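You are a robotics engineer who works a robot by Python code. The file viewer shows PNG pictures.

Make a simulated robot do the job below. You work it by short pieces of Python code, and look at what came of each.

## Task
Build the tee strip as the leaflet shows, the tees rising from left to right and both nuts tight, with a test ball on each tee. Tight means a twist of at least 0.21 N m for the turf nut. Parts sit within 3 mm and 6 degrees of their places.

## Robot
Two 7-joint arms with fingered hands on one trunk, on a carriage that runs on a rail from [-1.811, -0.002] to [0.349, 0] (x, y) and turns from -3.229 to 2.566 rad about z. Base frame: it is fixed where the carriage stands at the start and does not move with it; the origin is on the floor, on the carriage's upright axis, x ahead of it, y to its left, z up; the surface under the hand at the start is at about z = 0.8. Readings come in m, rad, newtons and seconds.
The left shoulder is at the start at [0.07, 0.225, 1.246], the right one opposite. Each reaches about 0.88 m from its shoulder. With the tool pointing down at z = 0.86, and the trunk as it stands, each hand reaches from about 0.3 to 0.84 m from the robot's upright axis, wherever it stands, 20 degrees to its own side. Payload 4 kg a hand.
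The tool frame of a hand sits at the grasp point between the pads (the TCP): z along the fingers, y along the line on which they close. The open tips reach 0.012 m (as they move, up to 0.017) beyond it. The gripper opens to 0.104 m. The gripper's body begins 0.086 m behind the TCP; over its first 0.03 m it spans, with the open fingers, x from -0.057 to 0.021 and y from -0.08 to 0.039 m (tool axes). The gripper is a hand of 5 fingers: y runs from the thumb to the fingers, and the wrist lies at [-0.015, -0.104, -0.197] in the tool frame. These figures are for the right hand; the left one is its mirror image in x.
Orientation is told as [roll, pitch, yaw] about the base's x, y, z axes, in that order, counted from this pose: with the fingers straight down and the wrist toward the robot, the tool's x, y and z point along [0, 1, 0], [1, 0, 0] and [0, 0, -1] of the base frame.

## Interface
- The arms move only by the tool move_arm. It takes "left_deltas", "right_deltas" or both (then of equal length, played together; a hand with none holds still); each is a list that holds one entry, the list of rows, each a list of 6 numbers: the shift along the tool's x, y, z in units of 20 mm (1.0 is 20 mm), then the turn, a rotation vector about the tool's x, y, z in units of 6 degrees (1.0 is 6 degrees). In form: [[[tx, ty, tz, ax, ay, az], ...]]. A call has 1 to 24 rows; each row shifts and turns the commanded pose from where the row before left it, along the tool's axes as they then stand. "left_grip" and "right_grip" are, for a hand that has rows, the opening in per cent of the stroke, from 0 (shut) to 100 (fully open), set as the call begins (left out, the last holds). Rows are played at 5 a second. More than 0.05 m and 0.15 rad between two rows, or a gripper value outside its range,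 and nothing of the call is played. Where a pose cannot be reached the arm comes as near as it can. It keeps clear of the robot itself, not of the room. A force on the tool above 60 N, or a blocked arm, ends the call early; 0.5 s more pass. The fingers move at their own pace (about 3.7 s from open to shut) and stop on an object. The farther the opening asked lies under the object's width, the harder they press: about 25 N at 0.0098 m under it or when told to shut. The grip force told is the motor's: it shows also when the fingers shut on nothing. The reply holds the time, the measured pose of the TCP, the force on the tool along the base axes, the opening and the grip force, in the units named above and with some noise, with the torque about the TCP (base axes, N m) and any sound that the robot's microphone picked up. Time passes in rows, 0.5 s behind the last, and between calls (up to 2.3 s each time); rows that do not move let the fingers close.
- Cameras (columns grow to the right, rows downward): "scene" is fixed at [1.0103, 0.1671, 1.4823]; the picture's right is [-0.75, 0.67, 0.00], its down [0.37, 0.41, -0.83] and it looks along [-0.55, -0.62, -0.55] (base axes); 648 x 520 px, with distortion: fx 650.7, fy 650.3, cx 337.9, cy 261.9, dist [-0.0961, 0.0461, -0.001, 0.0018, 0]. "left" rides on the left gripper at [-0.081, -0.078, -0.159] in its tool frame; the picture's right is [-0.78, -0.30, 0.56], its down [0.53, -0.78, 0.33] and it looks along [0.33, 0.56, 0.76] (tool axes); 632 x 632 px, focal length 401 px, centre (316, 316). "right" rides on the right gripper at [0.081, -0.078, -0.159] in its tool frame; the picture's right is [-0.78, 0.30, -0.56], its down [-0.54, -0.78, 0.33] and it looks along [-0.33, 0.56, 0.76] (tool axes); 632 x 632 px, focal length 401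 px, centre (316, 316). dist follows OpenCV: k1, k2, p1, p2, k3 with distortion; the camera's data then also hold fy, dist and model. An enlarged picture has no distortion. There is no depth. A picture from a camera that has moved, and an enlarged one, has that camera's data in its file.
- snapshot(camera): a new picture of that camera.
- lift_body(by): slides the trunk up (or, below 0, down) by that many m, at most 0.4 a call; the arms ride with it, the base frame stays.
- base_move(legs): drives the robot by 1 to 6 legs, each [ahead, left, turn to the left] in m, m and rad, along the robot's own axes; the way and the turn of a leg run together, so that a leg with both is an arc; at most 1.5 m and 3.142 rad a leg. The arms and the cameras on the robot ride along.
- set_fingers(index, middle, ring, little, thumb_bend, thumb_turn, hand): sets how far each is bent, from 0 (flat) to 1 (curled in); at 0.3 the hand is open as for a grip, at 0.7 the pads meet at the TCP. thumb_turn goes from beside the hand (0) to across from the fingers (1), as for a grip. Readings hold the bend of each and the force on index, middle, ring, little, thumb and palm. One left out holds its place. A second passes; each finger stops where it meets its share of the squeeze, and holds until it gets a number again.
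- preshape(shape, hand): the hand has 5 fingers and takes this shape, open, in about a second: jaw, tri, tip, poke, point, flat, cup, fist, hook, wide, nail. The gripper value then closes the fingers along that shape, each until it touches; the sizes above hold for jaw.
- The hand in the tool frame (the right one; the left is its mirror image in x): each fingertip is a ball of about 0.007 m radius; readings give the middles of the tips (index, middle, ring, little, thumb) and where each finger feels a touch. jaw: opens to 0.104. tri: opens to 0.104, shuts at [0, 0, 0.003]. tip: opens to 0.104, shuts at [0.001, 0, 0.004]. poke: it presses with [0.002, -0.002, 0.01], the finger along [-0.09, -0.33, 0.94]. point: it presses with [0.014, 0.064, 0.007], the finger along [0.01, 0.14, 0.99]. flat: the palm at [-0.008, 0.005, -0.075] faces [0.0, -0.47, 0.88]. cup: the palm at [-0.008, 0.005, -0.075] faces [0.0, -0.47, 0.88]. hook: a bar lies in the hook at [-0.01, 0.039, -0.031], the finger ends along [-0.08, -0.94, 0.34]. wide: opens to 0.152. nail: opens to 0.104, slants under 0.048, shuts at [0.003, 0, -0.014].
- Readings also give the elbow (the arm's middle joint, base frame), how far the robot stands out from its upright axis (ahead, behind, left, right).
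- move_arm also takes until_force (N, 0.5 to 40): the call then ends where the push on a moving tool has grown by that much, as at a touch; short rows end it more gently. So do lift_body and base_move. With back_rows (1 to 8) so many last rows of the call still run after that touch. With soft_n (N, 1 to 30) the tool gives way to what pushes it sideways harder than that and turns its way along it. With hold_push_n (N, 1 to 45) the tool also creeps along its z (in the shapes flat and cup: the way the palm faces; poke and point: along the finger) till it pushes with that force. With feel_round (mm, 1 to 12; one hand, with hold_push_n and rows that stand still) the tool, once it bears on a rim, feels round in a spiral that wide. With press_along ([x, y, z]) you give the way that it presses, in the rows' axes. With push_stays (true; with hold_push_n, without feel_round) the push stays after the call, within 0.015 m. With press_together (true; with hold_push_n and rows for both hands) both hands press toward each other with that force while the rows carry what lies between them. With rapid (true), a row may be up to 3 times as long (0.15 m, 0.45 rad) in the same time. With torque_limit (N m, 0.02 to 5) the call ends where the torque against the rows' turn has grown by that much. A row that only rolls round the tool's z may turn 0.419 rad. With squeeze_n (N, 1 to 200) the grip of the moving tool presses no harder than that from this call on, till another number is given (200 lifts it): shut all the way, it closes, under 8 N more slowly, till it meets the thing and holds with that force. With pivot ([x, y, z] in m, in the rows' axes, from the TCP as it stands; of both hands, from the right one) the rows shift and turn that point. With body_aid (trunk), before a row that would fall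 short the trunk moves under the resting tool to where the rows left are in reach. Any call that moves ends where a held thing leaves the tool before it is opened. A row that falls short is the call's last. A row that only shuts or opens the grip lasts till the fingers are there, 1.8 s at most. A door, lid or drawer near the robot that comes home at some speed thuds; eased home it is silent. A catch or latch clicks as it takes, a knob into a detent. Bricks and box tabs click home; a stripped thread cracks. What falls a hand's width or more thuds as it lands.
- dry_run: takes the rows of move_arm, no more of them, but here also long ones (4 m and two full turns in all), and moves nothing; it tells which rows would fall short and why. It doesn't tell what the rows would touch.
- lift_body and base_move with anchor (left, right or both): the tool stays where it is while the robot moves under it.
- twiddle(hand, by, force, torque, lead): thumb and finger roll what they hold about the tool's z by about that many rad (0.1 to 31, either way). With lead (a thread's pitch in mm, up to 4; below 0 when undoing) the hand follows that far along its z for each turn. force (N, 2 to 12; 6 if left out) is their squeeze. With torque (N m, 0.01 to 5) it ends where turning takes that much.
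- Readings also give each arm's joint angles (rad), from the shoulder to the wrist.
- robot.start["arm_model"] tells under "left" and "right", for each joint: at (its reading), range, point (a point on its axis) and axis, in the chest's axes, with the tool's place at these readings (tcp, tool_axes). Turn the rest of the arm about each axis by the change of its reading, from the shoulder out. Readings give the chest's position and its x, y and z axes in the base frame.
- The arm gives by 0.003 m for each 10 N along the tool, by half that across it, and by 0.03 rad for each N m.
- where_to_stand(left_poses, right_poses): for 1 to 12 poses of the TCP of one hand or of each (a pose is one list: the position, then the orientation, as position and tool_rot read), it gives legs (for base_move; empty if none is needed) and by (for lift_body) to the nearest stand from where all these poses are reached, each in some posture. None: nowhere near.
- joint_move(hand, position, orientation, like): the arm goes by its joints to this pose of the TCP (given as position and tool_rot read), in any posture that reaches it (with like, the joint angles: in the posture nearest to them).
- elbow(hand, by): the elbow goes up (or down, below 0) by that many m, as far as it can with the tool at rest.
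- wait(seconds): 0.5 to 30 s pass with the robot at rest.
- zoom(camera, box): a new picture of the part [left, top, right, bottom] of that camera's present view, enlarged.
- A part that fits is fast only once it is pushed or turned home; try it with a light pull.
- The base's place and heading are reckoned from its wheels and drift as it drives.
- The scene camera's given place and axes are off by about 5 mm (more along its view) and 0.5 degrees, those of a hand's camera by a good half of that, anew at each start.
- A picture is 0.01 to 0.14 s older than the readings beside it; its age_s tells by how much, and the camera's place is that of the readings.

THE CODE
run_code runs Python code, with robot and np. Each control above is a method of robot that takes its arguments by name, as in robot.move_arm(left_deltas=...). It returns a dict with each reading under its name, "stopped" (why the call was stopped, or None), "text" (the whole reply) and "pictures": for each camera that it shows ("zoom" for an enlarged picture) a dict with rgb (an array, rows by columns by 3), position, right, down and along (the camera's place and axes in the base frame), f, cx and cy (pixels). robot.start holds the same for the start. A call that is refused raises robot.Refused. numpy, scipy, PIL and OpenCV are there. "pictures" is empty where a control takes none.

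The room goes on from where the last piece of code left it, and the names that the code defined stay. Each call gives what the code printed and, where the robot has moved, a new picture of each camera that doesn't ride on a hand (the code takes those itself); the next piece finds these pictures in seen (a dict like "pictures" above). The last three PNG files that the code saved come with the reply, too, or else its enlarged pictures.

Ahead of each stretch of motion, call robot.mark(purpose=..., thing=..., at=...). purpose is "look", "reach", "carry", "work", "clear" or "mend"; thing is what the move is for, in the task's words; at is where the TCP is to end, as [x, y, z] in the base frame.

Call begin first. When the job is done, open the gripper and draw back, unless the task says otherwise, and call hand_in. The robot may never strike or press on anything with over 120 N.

Request:
begin()

```text
The code runs in /workdir/runs/start0.
time: 0.0
left_position: [0.6221, -0.0438, 1.0842]
left_tool_rot: [0.0, 0.002, -0.001]
left_ft_force: [-0.9, 0.3, 0.1]
left_ft_torque: [-0.01, 0.02, -0.01]
left_width: 0.1034
left_grip_force: 0.0
left_shape: jaw
left_bend: [0.3, 0.3, 0.3, 0.3, 0.3, 0.97]
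left_finger forces: [0.1, 0.0, 0.0, 0.0, 0.0, 0.0]
left_fingertips: [[-0.0062, 0.0573, 0.003], [0.0116, 0.0585, 0.004], [0.0283, 0.0595, 0.0001], [0.0433, 0.0566, -0.0189], [0.0, -0.059, 0.0017]]
left_joint angles: [1.735, 0.192, -1.686, 1.47, -2.033, 1.333, -1.78]
left_elbow: [0.4027, 0.2687, 1.2984]
right_position: [0.2826, -0.4368, 1.0457]
right_tool_rot: [0.0, 0.0, -0.001]
right_ft_force: [-0.3, 0.6, 0.1]
right_ft_torque: [0.01, 0.0, 0.01]
right_width: 0.1035
right_grip_force: 0.0
right_shape: jaw
right_bend: [0.3, 0.3, 0.3, 0.3, 0.3, 0.97]
right_finger forces: [0.1, 0.0, 0.0, 0.0, 0.1, 0.0]
right_fingertips: [[0.0062, 0.0583, 0.0038], [-0.0111, 0.059, 0.0041], [-0.0273, 0.0583, 0.0003], [-0.0436, 0.0572, -0.0194], [0.0001, -0.0585, 0.0023]]
right_joint angles: [0.38, 2.512, -1.131, 2.484, 0.309, -0.019, 1.613]
right_elbow: [-0.0195, -0.4384, 1.4944]
trunk travel left (down, up): [-0.741, 0.199]
robot x, y, heading: [-0.002, 0.0, 0.002]
stands out: [0.7, 2.031, 0.335, 0.515]
chest position: [-0.0003, 0.0005, 1.2452]
chest axes: [[1.0, 0.0, 0.0], [0.0, 1.0, 0.0], [0.0, 0.0, 1.0]]
at 0 s; pictures: scene
```

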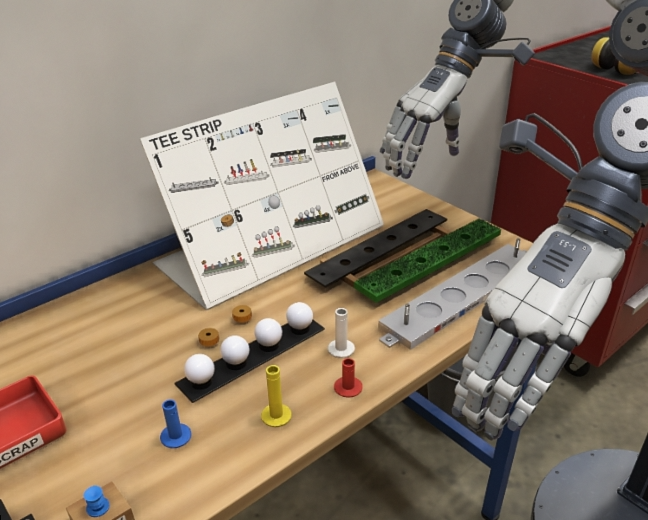

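```python
from PIL import Image
import cv2, json
def sv(p,name):
    Image.fromarray(p['rgb']).save(name)
r=robot.zoom(camera='scene',box=[130,70,400,320])
p=r['pictures']['zoom']; print(p['rgb'].shape, {k:v for k,v in p.items() if k!='rgb'}); sv(p,'leaf.png')
print(robot.start.keys())
print(robot.start['arm_model'])
print({k:v for k,v in robot.start['pictures']['scene'].items() if k!='rgb'})
```

```text
(520, 648, 3) {'position': array([1.0103, 0.1671, 1.4823]), 'right': array([-0.7463,  0.6656,  0.    ]), 'down': array([ 0.369 ,  0.4138, -0.8322]), 'along': array([-0.5539, -0.6211, -0.5544]), 'f': 1330.0, 'cx': 476.6, 'cy': 399.2, 'age_s': 0.116}
dict_keys(['stopped', 'text', 'time', 'left_position', 'left_tool_rot', 'left_ft_force', 'left_ft_torque', 'left_width', 'left_grip_force', 'left_shape', 'left_bend', 'left_finger forces', 'left_fingertips', 'left_joint angles', 'left_elbow', 'right_position', 'right_tool_rot', 'right_ft_force', 'right_ft_torque', 'right_width', 'right_grip_force', 'right_shape', 'right_bend', 'right_finger forces', 'right_fingertips', 'right_joint angles', 'right_elbow', 'trunk travel left (down, up)', 'robot x, y, heading', 'stands out', 'chest position', 'chest axes', 'pictures', 'arm_model'])
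{'left': {'at': [1.73416, 0.19129, -1.68564, 1.46904, -2.03348, 1.3343, -1.77971], 'range': [[-1.15192, 2.96706], [-0.40143, 2.56563], [-2.56563, 2.56563], [0.03491, 2.51327], [-2.86234, 2.86234], [-2.00713, 2.00713], [-3.00197, 3.00197]], 'point': [[0.07, 0.155, 0.0], [0.07, 0.225, 0.0], [0.1688, 0.2444, 0.0163], [0.4034, 0.2701, 0.0527], [0.4532, 0.1785, 0.0493], [0.519, -0.0284, 0.035], [0.5521, -0.0284, -0.009]], 'axis': [[0.0, -1.0, 0.0], [-0.1627, 0.0, 0.9867], [-0.9687, -0.1901, -0.1597], [0.1401, 0.1126, -0.9837], [-0.3022, 0.951, 0.0658], [0.7812, 0.2075, 0.5888], [-0.6019, -0.0001, 0.7986]], 'slides': [False, False, False, False, False, False, False], 'tcp': [0.6235, -0.0434, -0.1623], 'tool_axes': [[-0.0002, 1.0, 0.0], [1.0, 0.0002, 0.0001], [0.0001, 0.0, -1.0]]}, 'right': {'at': [0.38083, 2.51101, -1.13045, 2.48343, 0.30892, -0.01972, 1.61321], 'range': [[-1.15192, 2.96706], [-0.40143, 2.56563], [-2.56563, 2.56563], [0.03491, 2.51327], [-2.86234, 2.86234], [-2.00713, 2.00713], [-3.00197, 3.00197]], 'point': [[0.07, -0.155, 0.0], [0.07, -0.225, 0.0], [0.0394, -0.2852, 0.0765], [-0.0202, -0.4401, 0.2482], [0.047, -0.4569, 0.1702], [0.1778, -0.4526, -0.0037], [0.2109, -0.4526, -0.0476]], 'axis': [[0.0, -1.0, 0.0], [-0.9284, 0.0, -0.3717], [-0.3002, -0.5897, 0.7498], [0.7464, 0.3443, 0.5696], [0.6008, 0.0196, -0.7992], [0.7981, 0.0426, 0.601], [0.6016, 0.0, -0.7988]], 'slides': [False, False, False, False, False, False, False], 'tcp': [0.2822, -0.4376, -0.201], 'tool_axes': [[-0.0001, 1.0, -0.0002], [1.0, 0.0001, -0.0003], [-0.0003, -0.0002, -1.0]]}}
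{'position': array([1.0103, 0.1671, 1.4823]), 'right': array([-0.7463,  0.6656,  0.    ]), 'down': array([ 0.369 ,  0.4138, -0.8322]), 'along': array([-0.5539, -0.6211, -0.5544]), 'f': 650.7, 'cx': 337.9, 'cy': 261.9, 'fy': 650.3, 'dist': array([-0.0961,  0.0461, -0.001 ,  0.0018,  0.    ]), 'model': 'radial', 'age_s': 0.116}
at 0 s; pictures: leaf.png
```

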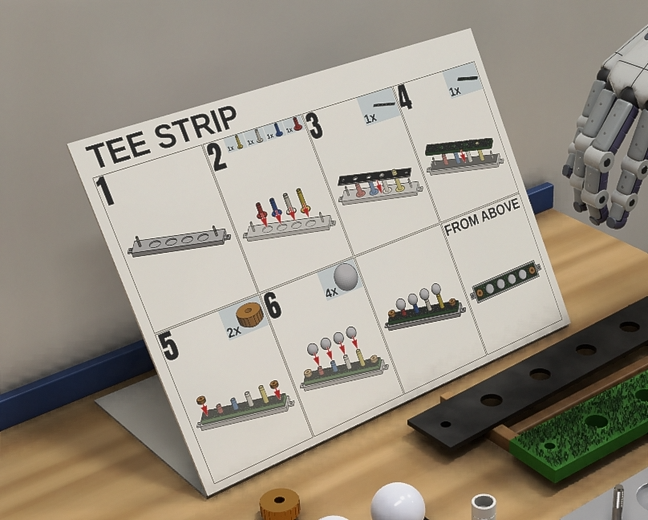

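```python
def Z(box,name,cam='scene'):
    r=robot.zoom(camera=cam,box=box); p=r['pictures']['zoom']; sv(p,name); return p
a=Z([150,120,270,216],'a.png'); b=Z([250,90,370,186],'b.png'); c=Z([185,190,305,286],'c.png')
```

```text
at 0 s; pictures: a.png, b.png, c.png
```

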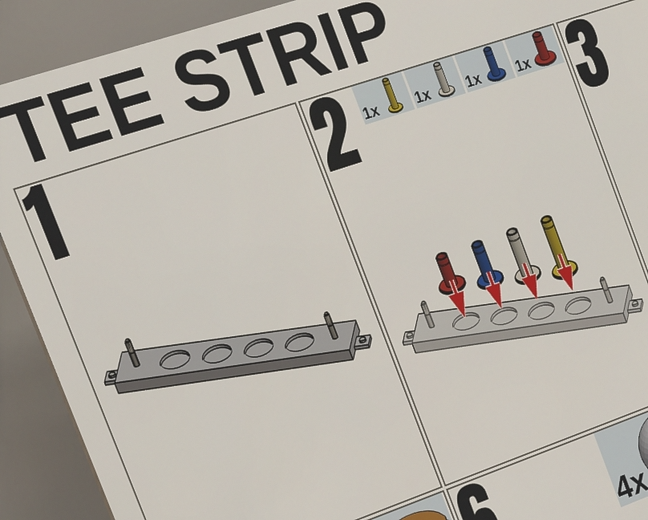

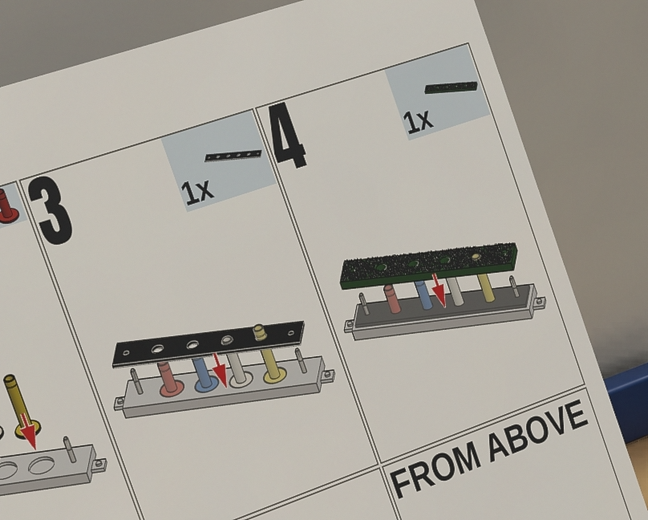

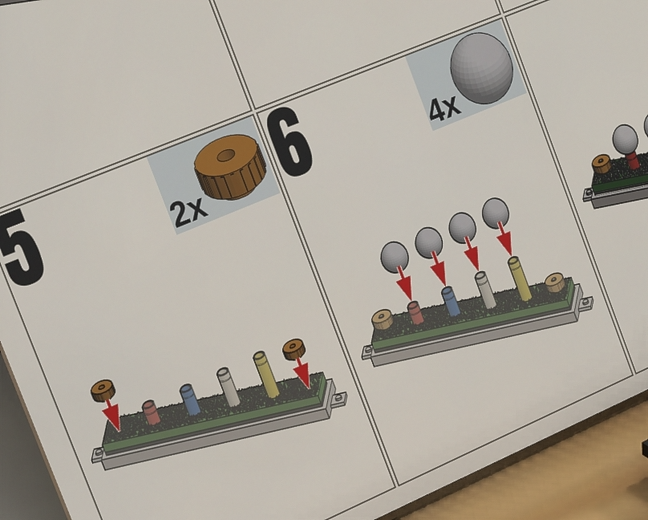

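```python
a=Z([280,160,385,244],'a.png'); b=Z([365,225,535,361],'b.png'); c=Z([295,170,515,346],'c.png')
```

```text
at 0 s; pictures: a.png, b.png, c.png
```

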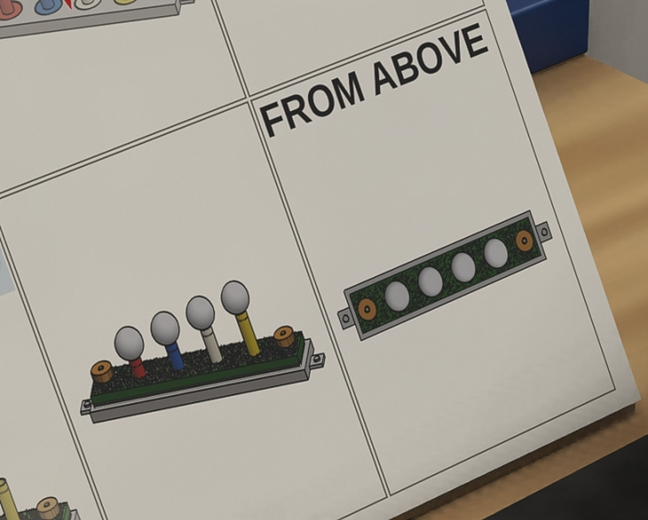

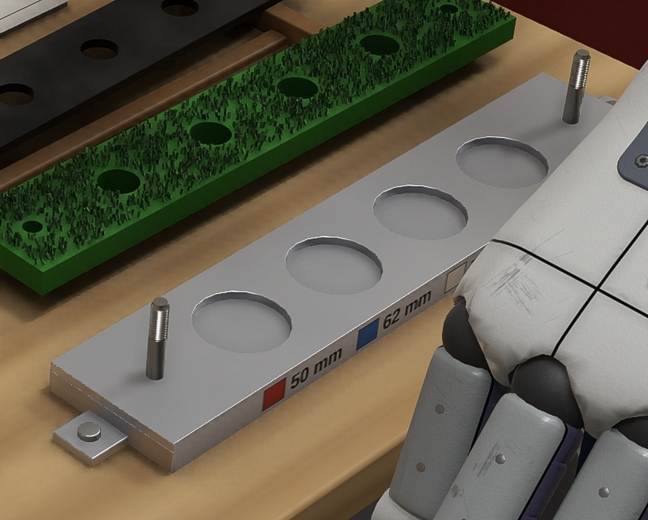

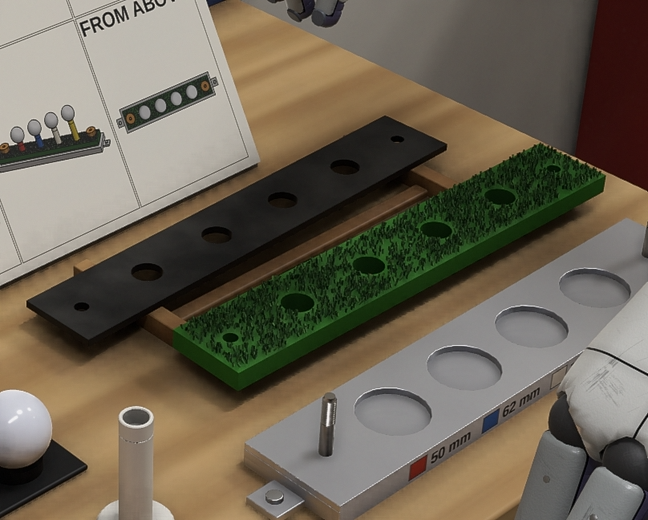

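```python
def ray(p,u,v):
    if 'dist' in p:
        K=np.array([[p['f'],0,p['cx']],[0,p.get('fy',p['f']),p['cy']],[0,0,1]])
        x,y=cv2.undistortPoints(np.array([[[u,v]]],float),K,np.array(p['dist'],float))[0,0]
    else:
        x,y=(u-p['cx'])/p['f'],(v-p['cy'])/p['f']
    d=np.array(p['along'])+x*np.array(p['right'])+y*np.array(p['down'])
    return np.array(p['position']),d/np.linalg.norm(d)
def bp(p,u,v,z):
    o,d=ray(p,u,v); return o+d*(z-o[2])/d[2]
def proj(p,P):
    q=np.array(P,float)-p['position']; x,y,z=q@p['right'],q@p['down'],q@p['along']
    x/=z;y/=z
    if 'dist' in p:
        k1,k2,p1,p2,k3=p['dist']; r2=x*x+y*y; g=1+k1*r2+k2*r2*r2+k3*r2**3
        x,y=x*g+2*p1*x*y+p2*(r2+2*x*x), y*g+p1*(r2+2*y*y)+2*p2*x*y
    return np.array([p['f']*x+p['cx'],p.get('fy',p['f'])*y+p['cy']])
np.set_printoptions(precision=4,suppress=True,linewidth=160)
S0=robot.start['pictures']['scene']
for n,(u,v) in dict(blue=(175,436),yellow=(276,415),red=(348,387),white=(341,349),nut1=(208,340),nut2=(241,317),ballA=(199,380),ballD=(300,327),baseL=(389,342),baseFL=(411,349),edge1=(212,519),edge2=(460,358),corner=(378,170),leafL=(205,309),leafR=(383,226),scrap=(64,432),btn=(97,515)).items():
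    print(n,bp(S0,u,v,0.8))
L=robot.snapshot(camera='left')['pictures']['left']; R=robot.snapshot(camera='right')['pictures']['right']
sv(L,'L.png');sv(R,'R.png')
c=Z([150,290,370,466],'c.png')
```

```text
blue [ 0.7795 -0.4255  0.8   ]
yellow [ 0.652  -0.3655  0.8   ]
red [ 0.5388 -0.3394  0.8   ]
white [ 0.49  -0.409  0.8  ]
nut1 [ 0.636  -0.5671  0.8   ]
nut2 [ 0.5618 -0.5809  0.8   ]
ballA [ 0.6961 -0.4976  0.8   ]
ballD [ 0.504  -0.4944  0.8   ]
baseL [ 0.4215 -0.3704  0.8   ]
baseFL [ 0.4077 -0.3353  0.8   ]
edge1 [ 0.8128 -0.282   0.8   ]
edge2 [ 0.3665 -0.2698  0.8   ]
corner [-0.0089 -0.8309  0.8   ]
leafL [ 0.5957 -0.6402  0.8   ]
leafR [ 0.1702 -0.6351  0.8   ]
scrap [ 0.8938 -0.5326  0.8   ]
btn [ 0.9168 -0.378   0.8   ]
at 0 s; pictures: L.png, R.png, c.png
```

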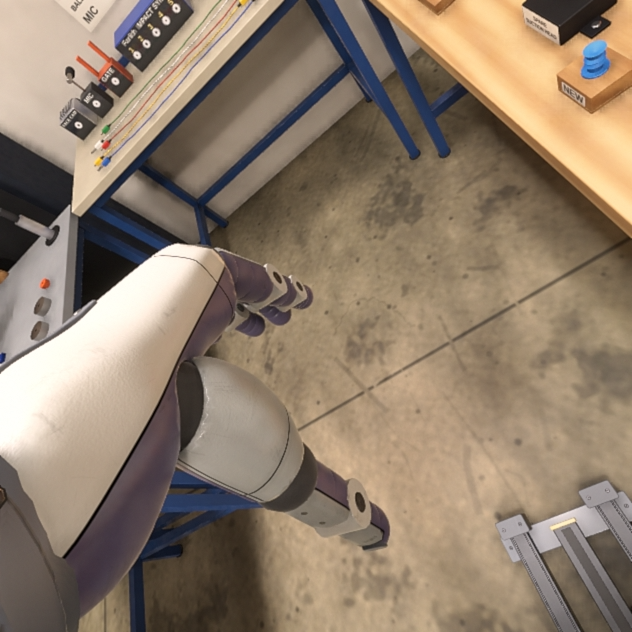

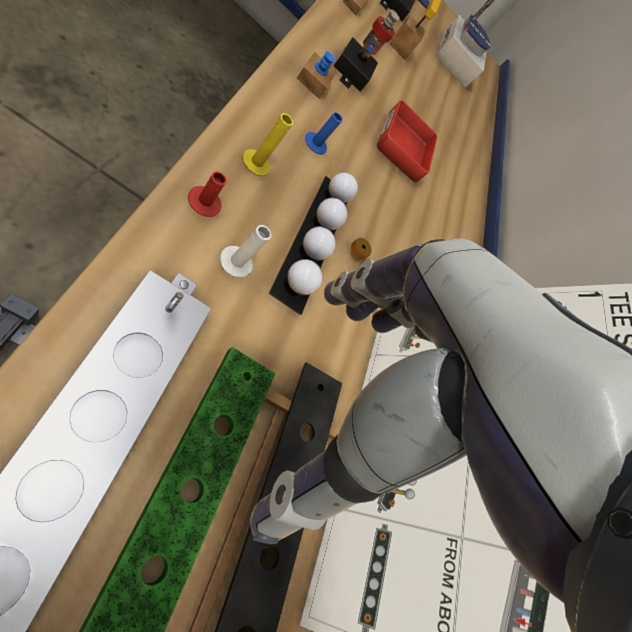

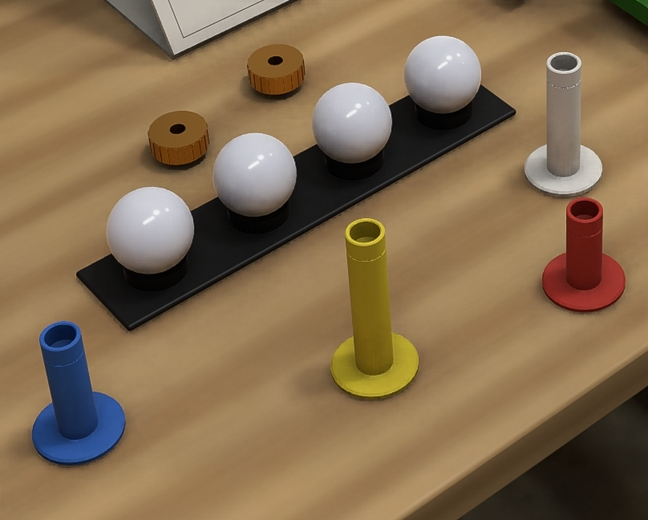

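```python
print({k:v for k,v in R.items() if k!='rgb'})
Sc=c
Ra=Z([170,95,390,315],'a.png','right'); Rb=Z([60,250,280,470],'b.png','right'); Rc=Z([0,340,292,632],'c.png','right')
print(Ra['rgb'].shape)
```

```text
{'position': array([ 0.2048, -0.3549,  1.2049]), 'right': array([ 0.2962, -0.776 ,  0.5569]), 'down': array([-0.7771, -0.5348, -0.332 ]), 'along': array([ 0.5555, -0.3343, -0.7614]), 'f': 400.6, 'cx': 316.0, 'cy': 316.0, 'age_s': 0.039}
(632, 632, 3)
at 0 s; pictures: a.png, b.png, c.png
```

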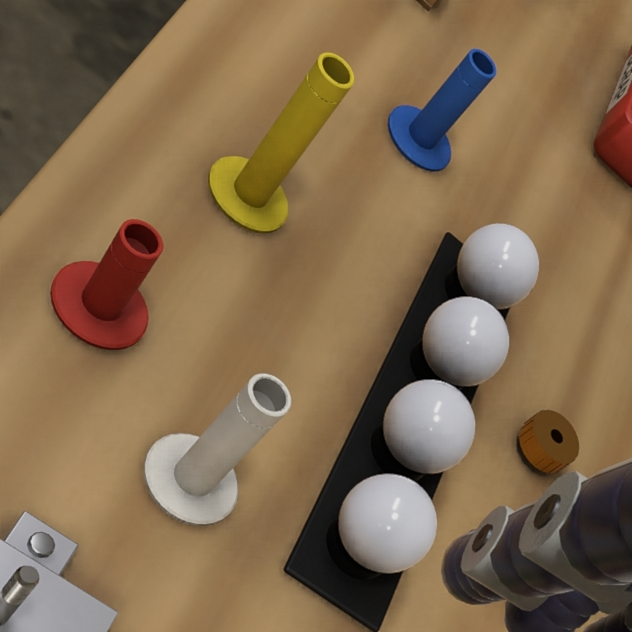

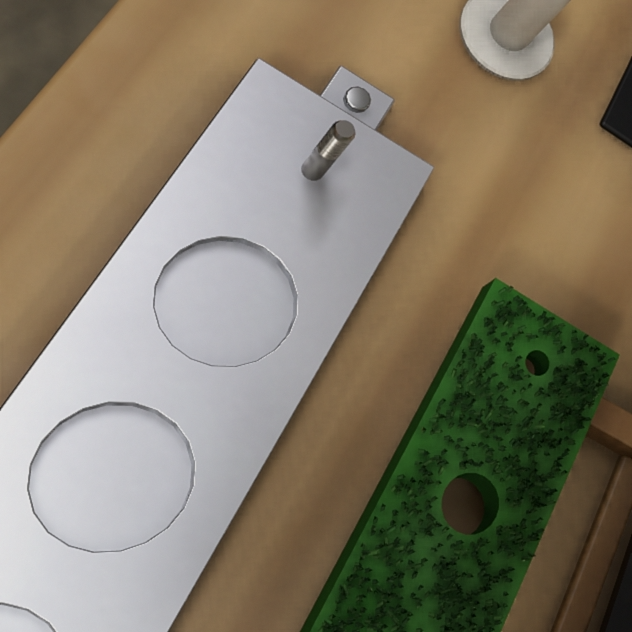

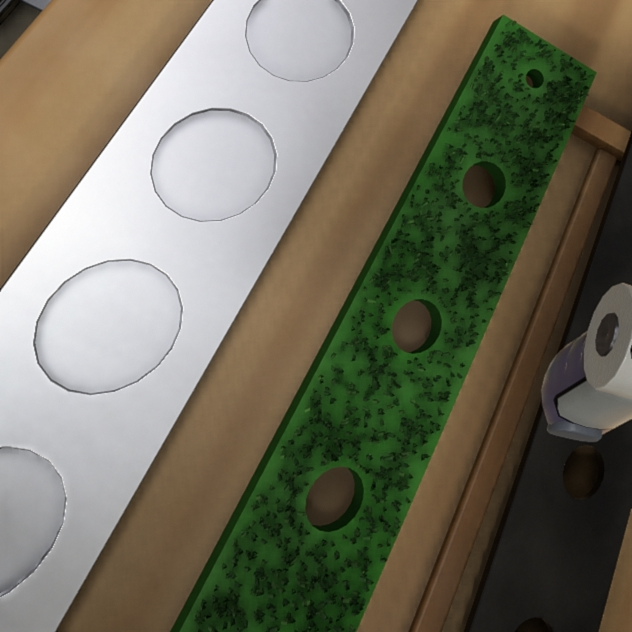

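```python
Sb=b
Sd=Z([295,170,515,346],'c.png')
def tri(obs):
    A=np.zeros((3,3));B=np.zeros(3);rs=[]
    for p,u,v in obs:
        o,d=ray(p,u,v); M=np.eye(3)-np.outer(d,d);A+=M;B+=M@o;rs.append((o,M))
    P=np.linalg.solve(A,B)
    return P,[round(float(np.linalg.norm(M@(P-o)))*1000,1) for o,M in rs]
pts=dict(
 redtop=[(Sc,584,209),(Ra,141,238)], redfl=[(Sc,584,280),(Ra,100,304)],
 whitetop=[(Sc,564,63),(Ra,269,395)], whitefl=[(Sc,563.5,168),(Ra,191.5,478)],
 yeltop=[(Sc,365.5,232),(Ra,335,71)], yelfl=[(Sc,375,365),(Ra,249,193)],
 bluetop=[(Sc,61,335),(Ra,482,64)], bluefl=[(Sc,79,426),(Ra,420,137)],
 ball1=[(Sc,150,230),(Ra,498,266)],ball2=[(Sc,255,175),(Ra,466,341)],ball3=[(Sc,352,123),(Ra,429,426)],ball4=[(Sc,443,74.5),(Ra,388,523)],
 nut1=[(Sc,178,129),(Ra,557,436)],
 studLtop=[(Sb,160,302),(Rb,344,130)],
 rec1=[(Sb,242,321.5),(Rb,225.5,301.5)],rec2=[(Sb,334.5,265.5),(Rb,111.5,477)],rec3=[(Sb,420.5,212),(Rc,108,326.5)],
 cFL=[(Sb,173.5,446),(Rb,258,59)],cBL=[(Sb,50.5,362),(Rb,433,167)],
 screw=[(Sb,89,430),(Rb,358,98)],
 gh0=[(Sb,33,227),(Rb,537.5,362.5)],gh1=[(Sb,118,181),(Rb,470.5,503.5)],gh2=[(Sb,211,133),(Rc,416,326)],gh3=[(Sb,298,88),(Rc,334,499)],
 rackc=[(Sc,515,111),(Ra,285,569)],
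)
for k,o in pts.items(): print(k,*tri(o))
```

```text
redtop [ 0.542  -0.337   0.8536] [1.0, 1.0]
redfl [ 0.5423 -0.3367  0.8063] [1.5, 1.5]
whitetop [ 0.4934 -0.4058  0.8788] [1.0, 1.0]
whitefl [ 0.4939 -0.4056  0.8074] [1.2, 1.2]
yeltop [ 0.6538 -0.362   0.8905] [0.6, 0.6]
yelfl [ 0.655  -0.3616  0.8058] [1.3, 1.3]
bluetop [ 0.7794 -0.4215  0.8648] [0.1, 0.1]
bluefl [ 0.78   -0.4212  0.8064] [0.4, 0.4]
ball1 [ 0.6994 -0.4841  0.8347] [0.3, 0.3]
ball2 [ 0.6373 -0.4838  0.835 ] [0.7, 0.7]
ball3 [ 0.5752 -0.4836  0.8353] [0.7, 0.7]
ball4 [ 0.5131 -0.4835  0.8357] [0.9, 0.9]
nut1 [ 0.6399 -0.5554  0.8221] [0.5, 0.5]
studLtop [ 0.3871 -0.3694  0.8593] [1.6, 1.6]
rec1 [ 0.3325 -0.369   0.8209] [1.9, 1.9]
rec2 [ 0.2709 -0.3687  0.8211] [2.3, 2.3]
rec3 [ 0.2095 -0.3686  0.8216] [2.3, 2.3]
cFL [ 0.4141 -0.3337  0.8191] [1.9, 1.9]
cBL [ 0.4142 -0.4048  0.8205] [1.4, 1.4]
screw [ 0.4265 -0.3694  0.812 ] [1.7, 1.7]
gh0 [ 0.3628 -0.4686  0.8332] [1.6, 1.6]
gh1 [ 0.3083 -0.4677  0.8338] [1.4, 1.4]
gh2 [ 0.247  -0.4658  0.8346] [1.8, 1.8]
gh3 [ 0.1859 -0.4644  0.835 ] [2.2, 2.2]
rackc [ 0.4822 -0.4588  0.8078] [0.9, 0.9]
at 0 s; pictures: c.png
```

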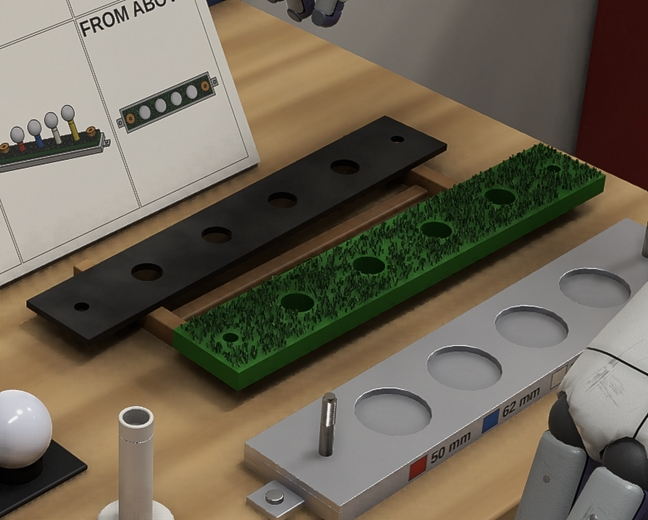

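```python
Sn=Z([185,290,265,354],'a.png'); Ss=Z([370,290,450,354],'b.png'); Se=Z([295,240,395,320],'c.png')
```

```text
at 0 s; pictures: a.png, b.png, c.png
```

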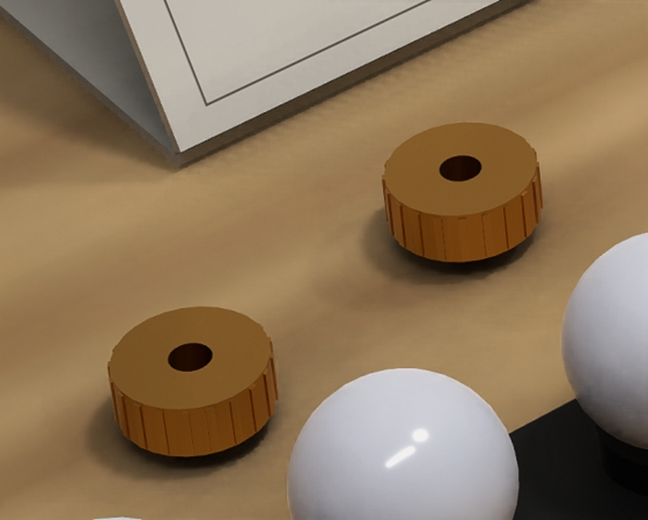

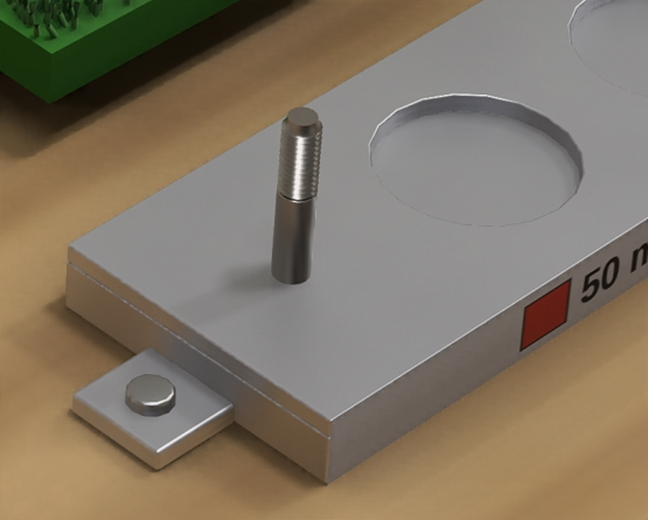

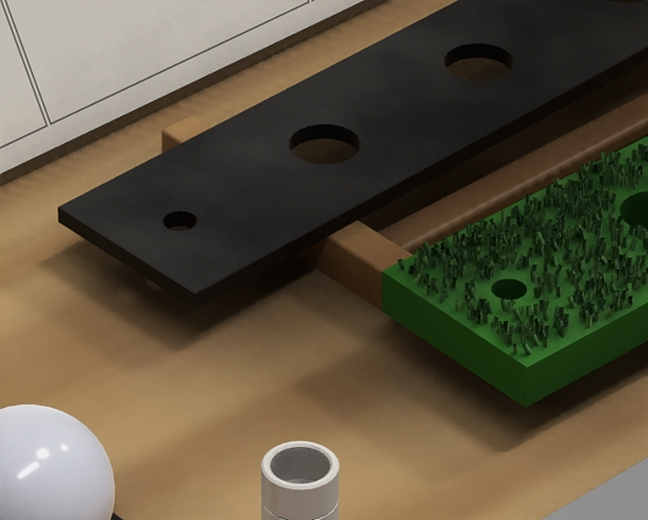

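```python
Sf=Z([405,190,535,294],'a.png'); Rn=Z([330,218,390,278],'b.png','right'); Rs=Z([145,265,215,335],'c.png','right')
```

```text
at 0 s; pictures: a.png, b.png, c.png
```

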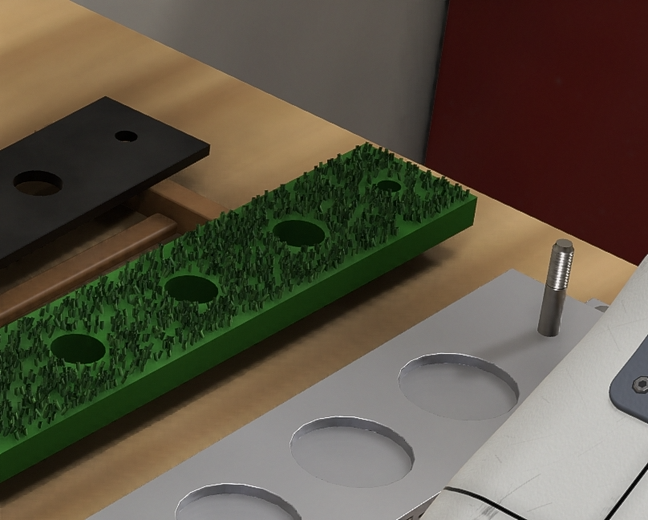

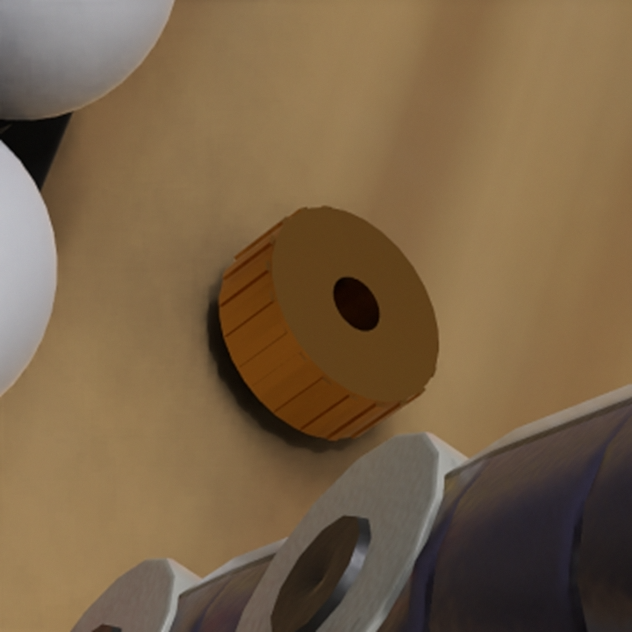

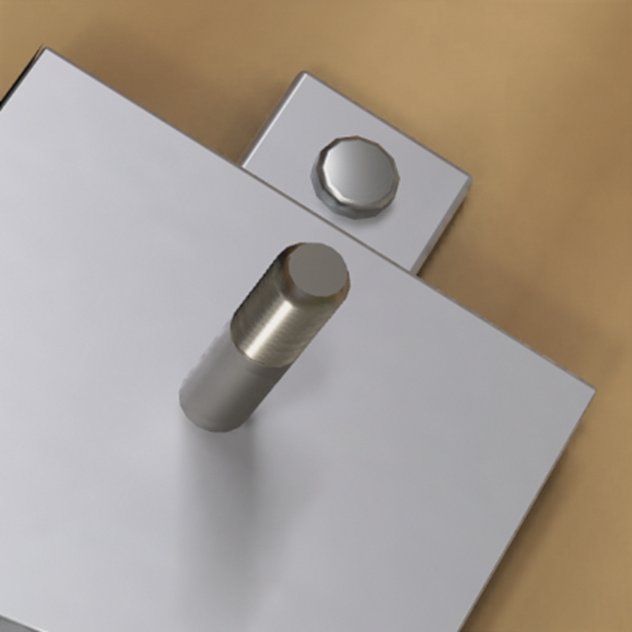

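```python
def dia(p,u1,v1,u2,v2,z):
    return np.linalg.norm(bp(p,u1,v1,z)-bp(p,u2,v2,z))*1000
def height(p,base,top,z):
    B=bp(p,*base,z); o,d=ray(p,*top); t=np.dot(B[:2]-o[:2],d[:2])/np.dot(d[:2],d[:2]); return ((o+d*t)[2]-z)*1000
print('nut dia',dia(Sn,109,365,272,350,.822),'hole',dia(Sn,168,358,213,356,.822),'h',height(Sn,(196,457),(193,409),.81))
print('nuts',bp(Sn,190.5,357,.822),bp(Sn,460.5,168.5,.822))
print('stud dia',dia(Ss,272,272,310,273,.821),'h',height(Ss,(291,272),(302.5,116),.821),'thr start',height(Ss,(291,272),(297,190),.821))
print('base h',height(Ss,(327,484),(331,422),.805),'recess',dia(Ss,369,155,584,165,.821),'depth',height(Ss,(475,111),(476,94),.817))
print('black hole',dia(Se,289,144,359,144,.826),'stud hole',dia(Se,163,220,197,220,.826),'thk',height(Se,(198,306),(197,293),.822),'w',dia(Se,58,208,197,293,.826))
print('green stud hole',dia(Se,491,289,528,289,.834),'thk',height(Se,(527,406),(528,366),.822),'w',dia(Se,383,270,528,366,.834), 'hole',dia(Sf,52,347,105,350,.834))
print('tee dia',dia(Se,261,465,339,465,.879),'inner',dia(Se,270,465,330,465,.879),'flange',dia(Sc,525,168,602.5,168,.807))
print('ball',dia(Sc,404.5,74,481.5,74,.835))
print('rail h',height(Se,(162,158),(162,133),.805))
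for n,p,u,v,z in [('bk h0',Se,180,220.5,.826),('bk h1',Se,324,144,.826),('bk h2',Se,478,62,.826),('bk h4',Sf,38,183,.826),('bk h5',Sf,126,136,.826),
  ('bk c1',Se,58,208,.826),('bk c2',Se,197,293,.826),('bk c3',Sf,105,97,.826),('bk c4',Sf,210,145,.826),
  ('g h0',Se,509.5,289,.834),('g h5',Sf,388.5,186,.834),('g c1',Se,383,270,.834),('g c2',Se,528,366,.834),('g c4',Sf,477,195,.834),
  ('studR',Sf,548.5,331,.821),('studRtop',Sf,564,243,.8593),('studL',Ss,291,272,.821),('rec4',Sf,458.5,386,.821),('cBR',Sf,512,268,.821),
  ('leaf bl',Sn,180,167,.804),('leaf br',Sd,259,166,.804),('spine1',Se,405,248,.815),('spine2',Sf,168,218,.815),('rail',Se,162,133,.822),('rail2',Se,345,228,.822),('rail3',Sf,165,183,.822)]:
    print(n,bp(p,u,v,z))
# leaflet top corners, assuming same x as the bottom ones
for (u,v),x in [((141,138),0.599),((335,82),0.174)]:
    o,d=ray(S0,u,v); print(o+d*(x-o[0])/d[0])
```

```text
nut dia 31.56225532525014 hole 8.75292426009061 h 12.080245311566372
nuts [ 0.64   -0.5551  0.822 ] [ 0.566  -0.5695  0.822 ]
stud dia 7.548697196469738 h 39.03975111893787 thr start 20.723818574145625
base h 15.70453942359995 recess 43.808947140038 depth 4.4297237757959795
black hole 19.66318671722586 stud hole 9.298962378188406 thk 4.2795212110963154 w 55.706793372926086
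green stud hole 9.762496230754648 thk 12.870814593425429 w 56.02355069222172 hole 19.312425470209917
tee dia 18.074429912367282 inner 13.903407624897898 flange 41.91703851070464
ball 42.588138299737736
rail h 8.64945333986955
bk h0 [ 0.4003 -0.5571  0.826 ]
bk h1 [ 0.3456 -0.5588  0.826 ]
bk h2 [ 0.2836 -0.5608  0.826 ]
bk h4 [ 0.1592 -0.5643  0.826 ]
bk h5 [ 0.104  -0.5661  0.826 ]
bk c1 [ 0.4214 -0.584   0.826 ]
bk c2 [ 0.419  -0.5284  0.826 ]
bk c3 [ 0.0857 -0.5941  0.826 ]
bk c4 [ 0.0839 -0.5382  0.826 ]
g h0 [ 0.3635 -0.4664  0.834 ]
g h5 [ 0.0675 -0.4612  0.834 ]
g c1 [ 0.3825 -0.4949  0.834 ]
g c2 [ 0.3837 -0.4389  0.834 ]
g c4 [ 0.047  -0.4336  0.834 ]
studR [ 0.0899 -0.367   0.821 ]
studRtop [ 0.0891 -0.3676  0.8593]
studL [ 0.3871 -0.3673  0.821 ]
rec4 [ 0.1454 -0.367   0.821 ]
cBR [ 0.0631 -0.403   0.821 ]
leaf bl [ 0.5979 -0.6295  0.804 ]
leaf br [ 0.1747 -0.6298  0.804 ]
spine1 [ 0.3525 -0.5179  0.815 ]
spine2 [ 0.1263 -0.5229  0.815 ]
rail [ 0.3721 -0.598   0.822 ]
rail2 [ 0.3652 -0.5287  0.822 ]
rail3 [ 0.1156 -0.5345  0.822 ]
[ 0.599  -0.7725  1.0733]
[ 0.174  -0.7796  1.0691]
at 0 s; pictures: none, as the robot has not moved
```

```python
from scipy.spatial.transform import Rotation as Rot
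from scipy.optimize import least_squares
AM=robot.start['arm_model']
R0=np.array([[0,1,0],[1,0,0],[0,0,-1.]]).T
def rpy2R(r): return Rot.from_euler('xyz',r).as_matrix()@R0
def R2rpy(Rm): return Rot.from_matrix(Rm@R0.T).as_euler('xyz')
def Rz(a): return Rot.from_euler('z',a).as_matrix()
def rodr(a,t):
    K=np.array([[0,-a[2],a[1]],[a[2],0,-a[0]],[-a[1],a[0],0]]);return np.eye(3)+np.sin(t)*K+(1-np.cos(t))*K@K
def fk(h,q):
    m=AM[h];Rm=np.eye(3);t=np.zeros(3);P=[]
    for i in range(7):
        p=np.array(m['point'][i]);a=np.array(m['axis'][i]);a=a/np.linalg.norm(a)
        P.append(Rm@p+t)
        Ri=rodr(a,q[i]-m['at'][i]); t=t+Rm@(p-Ri@p); Rm=Rm@Ri
    return Rm@np.array(m['tcp'])+t, Rm@np.array(m['tool_axes']).T, np.array(P)
def ik(h,P,Rm,stand,q0):
    x,hd,z=stand; Rb=Rz(hd); Pc=Rb.T@(np.array(P)-[x,0,z]); Rc=Rb.T@Rm
    rg=np.array(AM[h]['range']); mid=rg.mean(1); hw=(rg[:,1]-rg[:,0])/2
    def f(q):
        p,r,_=fk(h,q); return np.r_[(p-Pc)*100,Rot.from_matrix(r@Rc.T).as_rotvec()*20,0.15*((q-mid)/hw)**3]
    s=least_squares(f,np.clip(q0,rg[:,0]+.01,rg[:,1]-.01),bounds=(rg[:,0],rg[:,1]),max_nfev=60)
    p,r,J=fk(h,s.x)
    return s.x,np.linalg.norm(p-Pc),np.min(hw-abs(s.x-mid)),Rb@J[3]+[x,0,z]
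for h in ('left','right'):
    J=np.array(AM[h]['point']);print(np.linalg.norm(J[3]-J[1]),np.linalg.norm(J[5]-J[3]))
    for q4 in (0.035,0.3,2.513):
        q=np.array(AM[h]['at']);q[3]=q4;J=fk(h,q)[2];print(q4,np.linalg.norm(J[5]-J[1]))
Y=-np.pi/2
poses=[[0.78,-0.42,0.855,0,0,-0.6],[0.70,-0.484,0.835,0,0,-1.1],[0.64,-0.555,0.817,0,0,-1.0],[0.25,-0.562,0.826,0,0,Y],[0.215,-0.464,0.83,0,0,Y],[0.24,-0.369,0.83,0,0,Y],[0.24,-0.369,0.93,0,0,Y],[0.09,-0.369,0.86,0,0,-1.2],[0.147,-0.369,0.95,0,0,-1.3],[0.387,-0.369,0.86,0,0,-1.0]]
print(robot.where_to_stand(right_poses=poses)['text'])
print(robot.where_to_stand(left_poses=poses)['text'])
print('cabinet', bp(S0,577,375,0.0), bp(S0,601,368,0.1), [bp(S0,517,62,z) for z in (0.8,0.9,1.0)], bp(S0,490,222,0.3))
```

```text
0.340539072648059 0.32059148460306924
0.035 0.6605163402018649
0.3 0.658494400255159
2.513 0.24281816290875008
0.3405984292388912 0.3206460041853009
0.035 0.6606315771862342
0.3 0.6586047891381936
2.513 0.24282853880830726
legs: [[0.2991, 0.0003, 0.0]]
by: 0.1
legs: [[0.1491, 0.0001, 0.0], [0.0, 0.0, -1.571]]
by: 0.0
cabinet [-0.61   -0.4674  0.    ] [-0.5845 -0.3901  0.1   ] [array([-1.0167, -1.1377,  0.8   ]), array([-0.7196, -0.9465,  0.9   ]), array([-0.4225, -0.7552,  1.    ])] [-0.7562 -0.9851  0.3   ]
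at 0 s; pictures: scene
```

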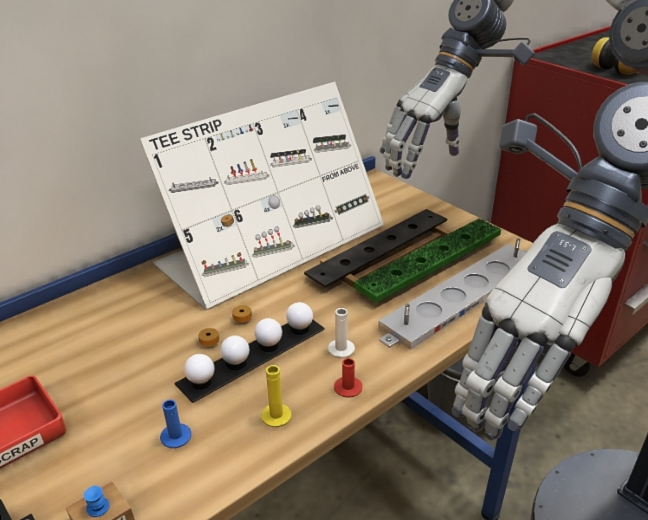

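```python
def segd(p1,p2,q1,q2):
    t=np.linspace(0,1,40)[:,None];A=p1+(p2-p1)*t;B=q1+(q2-q1)*t
    return np.min(np.linalg.norm(A[:,None]-B[None],axis=2))
def evalst(h,stand,poses,q0):
    print(h,stand)
    q=np.array(q0)
    for ps in poses:
        q,e,m,el=ik(h,ps[:3],rpy2R(ps[3:]),stand,q)
        J=fk(h,q)[2]@Rz(stand[1]).T+[stand[0],0,stand[2]]
        los=min(segd(S0['position'],np.array(ps[:3]),J[1],J[3]),segd(S0['position'],np.array(ps[:3]),J[3],J[5]))
        print(np.round(ps[:3],2),round(ps[5],2),'q',np.round(q,2),'err',round(e*1000,1),'marg',round(m,2),'elb',np.round(el,2),'los',round(los,2))
pl=[p[:5]+[Y] for p in poses]
evalst('left',(0.15,Y,1.245),pl,AM['left']['at'])
evalst('left',(0.05,Y,1.245),pl,AM['left']['at'])
pr=[list(p) for p in poses]; pr[0][5]=-0.3;pr[1][5]=-0.6
evalst('right',(0.0,0,1.245),pr,AM['right']['at'])
evalst('right',(0.1,0,1.345),pr,AM['right']['at'])
```

```text
left (0.15, -1.5707963267948966, 1.245)
[ 0.78 -0.42  0.86] -1.57 q [-0.31  1.75 -0.55  1.56 -1.57  0.06 -3.  ] err 8.1 marg 0.0 elb [ 0.71 -0.1   1.29] los 0.09
[ 0.7  -0.48  0.84] -1.57 q [ 0.79  1.47 -1.38  1.52 -1.73  0.35 -2.99] err 0.0 marg 0.01 elb [ 0.71 -0.11  1.21] los 0.09
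[ 0.64 -0.56  0.82] -1.57 q [ 1.13  1.25 -1.7   1.42 -1.98  0.39 -2.66] err 0.0 marg 0.34 elb [ 0.69 -0.18  1.19] los 0.1
[ 0.25 -0.56  0.83] -1.57 q [ 1.25  0.57 -1.83  1.73 -2.63  1.09 -1.58] err 0.0 marg 0.23 elb [ 0.54 -0.35  1.15] los 0.09
[ 0.22 -0.46  0.83] -1.57 q [ 1.28  0.51 -1.98  2.   -2.73  1.32 -1.3 ] err 0.0 marg 0.13 elb [ 0.53 -0.36  1.15] los 0.12
[ 0.24 -0.37  0.83] -1.57 q [ 1.31  0.53 -2.19  2.27 -2.86  1.48 -1.05] err 0.0 marg 0.0 elb [ 0.53 -0.36  1.16] los 0.12
[ 0.24 -0.37  0.93] -1.57 q [ 1.56  0.56 -2.08  2.47 -2.58  1.56 -1.07] err 0.0 marg 0.05 elb [ 0.54 -0.37  1.23] los 0.13
[ 0.09 -0.37  0.86] -1.57 q [ 1.47 -0.01 -2.13  2.03 -2.47  1.53 -0.86] err 0.0 marg 0.39 elb [ 0.36 -0.41  1.2 ] los 0.15
[ 0.15 -0.37  0.95] -1.57 q [ 1.77  0.14 -2.09  2.31 -2.29  1.49 -0.83] err 0.0 marg 0.21 elb [ 0.41 -0.4   1.3 ] los 0.14
[ 0.39 -0.37  0.86] -1.57 q [-0.07  1.02 -0.53  2.41 -2.86  1.26 -2.14] err 3.3 marg 0.0 elb [ 0.66 -0.07  1.06] los 0.05
left (0.05, -1.5707963267948966, 1.245)
[ 0.78 -0.42  0.86] -1.57 q [-1.15  1.85 -0.01  0.97 -2.71 -0.56 -1.65] err 2.8 marg 0.0 elb [ 0.6  -0.16  1.26] los 0.07
[ 0.7  -0.48  0.84] -1.57 q [-1.15  1.99 -0.    1.21 -2.44 -0.32 -1.81] err 9.2 marg 0.0 elb [ 0.59 -0.21  1.28] los 0.09
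[ 0.64 -0.56  0.82] -1.57 q [-1.15  2.17  0.    1.34 -1.83 -0.18 -2.27] err 40.2 marg 0.0 elb [ 0.56 -0.25  1.3 ] los 0.12
[ 0.25 -0.56  0.83] -1.57 q [-1.15  2.57  0.36  1.92 -2.77  0.49 -0.93] err 62.1 marg 0.0 elb [ 0.45 -0.34  1.35] los 0.15
[ 0.22 -0.46  0.83] -1.57 q [-1.15  2.57  0.36  2.17 -2.85  0.68 -0.83] err 52.6 marg 0.0 elb [ 0.45 -0.34  1.35] los 0.15
[ 0.24 -0.37  0.83] -1.57 q [-1.15  2.57  0.29  2.37 -2.86  0.86 -0.77] err 42.6 marg 0.0 elb [ 0.46 -0.34  1.34] los 0.17
[ 0.24 -0.37  0.93] -1.57 q [-1.15  2.41  0.52  2.51 -2.71  1.14 -0.99] err 10.5 marg 0.0 elb [ 0.49 -0.31  1.34] los 0.15
[ 0.09 -0.37  0.86] -1.57 q [-1.15  2.57  0.58  2.41 -2.68  0.82 -0.87] err 90.5 marg 0.0 elb [ 0.45 -0.34  1.35] los 0.16
[ 0.15 -0.37  0.95] -1.57 q [-1.15  2.57  0.76  2.51 -2.48  1.15 -0.96] err 20.5 marg 0.0 elb [ 0.45 -0.34  1.35] los 0.16
[ 0.39 -0.37  0.86] -1.57 q [-1.15  1.62  0.39  2.32 -2.86  0.76 -1.73] err 3.9 marg 0.0 elb [ 0.61 -0.1   1.24] los 0.11
right (0.0, 0, 1.245)
[ 0.78 -0.42  0.86] -0.3 q [ 1.18  0.36 -0.82  0.24  0.8  -0.71  0.17] err 0.1 marg 0.2 elb [ 0.37 -0.33  1.13] los 0.19
[ 0.7  -0.48  0.84] -0.6 q [ 0.91  0.71 -0.9   0.88  0.6  -0.93  0.84] err 0.0 marg 0.85 elb [ 0.29 -0.43  1.09] los 0.18
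[ 0.64 -0.56  0.82] -1.0 q [ 0.84  0.82 -0.93  0.95  0.52 -1.07  1.25] err 0.0 marg 0.91 elb [ 0.26 -0.46  1.09] los 0.16
[ 0.25 -0.56  0.83] -1.57 q [ 0.45  1.71 -1.4   2.11  0.54 -1.2   2.54] err 0.0 marg 0.4 elb [ 0.06 -0.56  1.27] los 0.16
[ 0.22 -0.46  0.83] -1.57 q [ 0.18  1.61 -1.22  2.37  0.43 -1.48  2.77] err 0.0 marg 0.15 elb [ 0.08 -0.57  1.24] los 0.16
[ 0.24 -0.37  0.83] -1.57 q [-0.1   1.19 -0.77  2.42  0.34 -1.95  2.63] err 0.0 marg 0.05 elb [ 0.07 -0.53  1.1 ] los 0.16
[ 0.24 -0.37  0.93] -1.57 q [ 1.48  1.31 -2.1   2.51  0.97 -1.91  2.89] err 23.8 marg 0.0 elb [ 0.17 -0.55  1.23] los 0.13
[ 0.09 -0.37  0.86] -1.2 q [-0.08  1.4  -1.76  2.51 -0.52 -1.83  2.95] err 32.8 marg 0.0 elb [ 0.06 -0.56  1.17] los 0.19
[ 0.15 -0.37  0.95] -1.3 q [-0.31 -0.13  0.26  2.51 -0.89 -2.01  0.61] err 80.5 marg 0.0 elb [-0.01 -0.19  0.92] los 0.06
[ 0.39 -0.37  0.86] -1.0 q [-0.16  0.12  0.17  2.26 -0.34 -1.68  0.77] err 0.0 marg 0.25 elb [ 0.03 -0.27  0.91] los 0.19
right (0.1, 0, 1.345)
[ 0.78 -0.42  0.86] -0.3 q [ 0.72  0.63 -0.76  0.91  0.59 -0.75  0.56] err 0.0 marg 0.87 elb [ 0.37 -0.41  1.14] los 0.19
[ 0.7  -0.48  0.84] -0.6 q [ 0.5   0.79 -0.69  1.15  0.4  -0.85  1.  ] err 0.0 marg 1.11 elb [ 0.3  -0.46  1.13] los 0.18
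[ 0.64 -0.56  0.82] -1.0 q [ 0.34  0.79 -0.47  1.14  0.25 -1.    1.28] err 0.0 marg 1.01 elb [ 0.27 -0.46  1.12] los 0.16
[ 0.25 -0.56  0.83] -1.57 q [-0.14  1.55 -1.23  1.96  0.18 -1.07  2.92] err 0.0 marg 0.08 elb [ 0.17 -0.56  1.32] los 0.16
[ 0.22 -0.46  0.83] -1.57 q [-0.51  1.39 -0.91  2.16  0.05 -1.39  2.96] err 0.0 marg 0.04 elb [ 0.14 -0.56  1.27] los 0.16
[ 0.24 -0.37  0.83] -1.57 q [-0.74  0.87 -0.46  2.24 -0.18 -1.69  2.48] err 0.0 marg 0.28 elb [ 0.03 -0.48  1.17] los 0.16
[ 0.24 -0.37  0.93] -1.57 q [-0.93  0.13  0.11  2.51 -0.5  -1.62  1.6 ] err 12.4 marg 0.0 elb [-0.09 -0.27  1.13] los 0.16
[ 0.09 -0.37  0.86] -1.2 q [-1.15 -0.4   0.62  2.26  0.06 -0.7   0.64] err 32.3 marg 0.0 elb [-0.11 -0.1   1.2 ] los 0.17
[ 0.15 -0.37  0.95] -1.3 q [-1.15 -0.4   0.61  2.51 -0.   -0.93  0.78] err 40.8 marg 0.0 elb [-0.11 -0.1   1.2 ] los 0.16
[ 0.39 -0.37  0.86] -1.0 q [-0.61  0.27  0.07  2.22 -0.32 -1.33  1.17] err 0.0 marg 0.29 elb [-0.   -0.32  1.07] los 0.19
at 0 s; pictures: none, as the robot has not moved
```

```python
def zero_model(h):
    m=AM[h];Rm=np.eye(3);ax=[]
    for i in range(7):
        a=np.array(m['axis'][i]);a=a/np.linalg.norm(a);ax.append(Rm@a);Rm=Rm@rodr(a,-m['at'][i])
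    p,r,J=fk(h,np.zeros(7));return np.array(ax),J,p,r
ZM={h:zero_model(h) for h in ('left','right')}
for h in ZM: print(h,*ZM[h],sep='\n')
```

```text
left
[[ 0.     -1.      0.    ]
 [ 1.      0.      0.0001]
 [-0.      0.      1.    ]
 [-0.0001 -1.      0.    ]
 [-0.0002 -0.      1.    ]
 [-0.0002 -1.     -0.    ]
 [-0.0001 -0.      1.    ]]
[[ 0.07    0.155   0.    ]
 [ 0.07    0.225   0.    ]
 [ 0.07    0.225  -0.102 ]
 [ 0.09    0.225  -0.34  ]
 [ 0.0701  0.225  -0.4423]
 [ 0.0701  0.225  -0.6599]
 [ 0.0701  0.225  -0.715 ]]
[ 0.0349  0.21   -0.8804]
[[ 0.0001  0.7987 -0.6017]
 [ 1.     -0.0001  0.0001]
 [ 0.     -0.6017 -0.7987]]
right
[[ 0.     -1.      0.    ]
 [-1.      0.      0.    ]
 [-0.      0.0001 -1.    ]
 [-0.     -1.     -0.0001]
 [-0.      0.0001 -1.    ]
 [-0.     -1.     -0.0001]
 [ 0.0001  0.0001 -1.    ]]
[[ 0.07   -0.155   0.    ]
 [ 0.07   -0.225   0.    ]
 [ 0.07   -0.225  -0.102 ]
 [ 0.09   -0.2249 -0.34  ]
 [ 0.0699 -0.2249 -0.4424]
 [ 0.07   -0.2249 -0.66  ]
 [ 0.07   -0.2249 -0.715 ]]
[ 0.0347 -0.2099 -0.8804]
[[ 0.      0.7987 -0.6018]
 [ 1.     -0.     -0.    ]
 [-0.     -0.6018 -0.7987]]
at 0 s; pictures: none, as the robot has not moved
```

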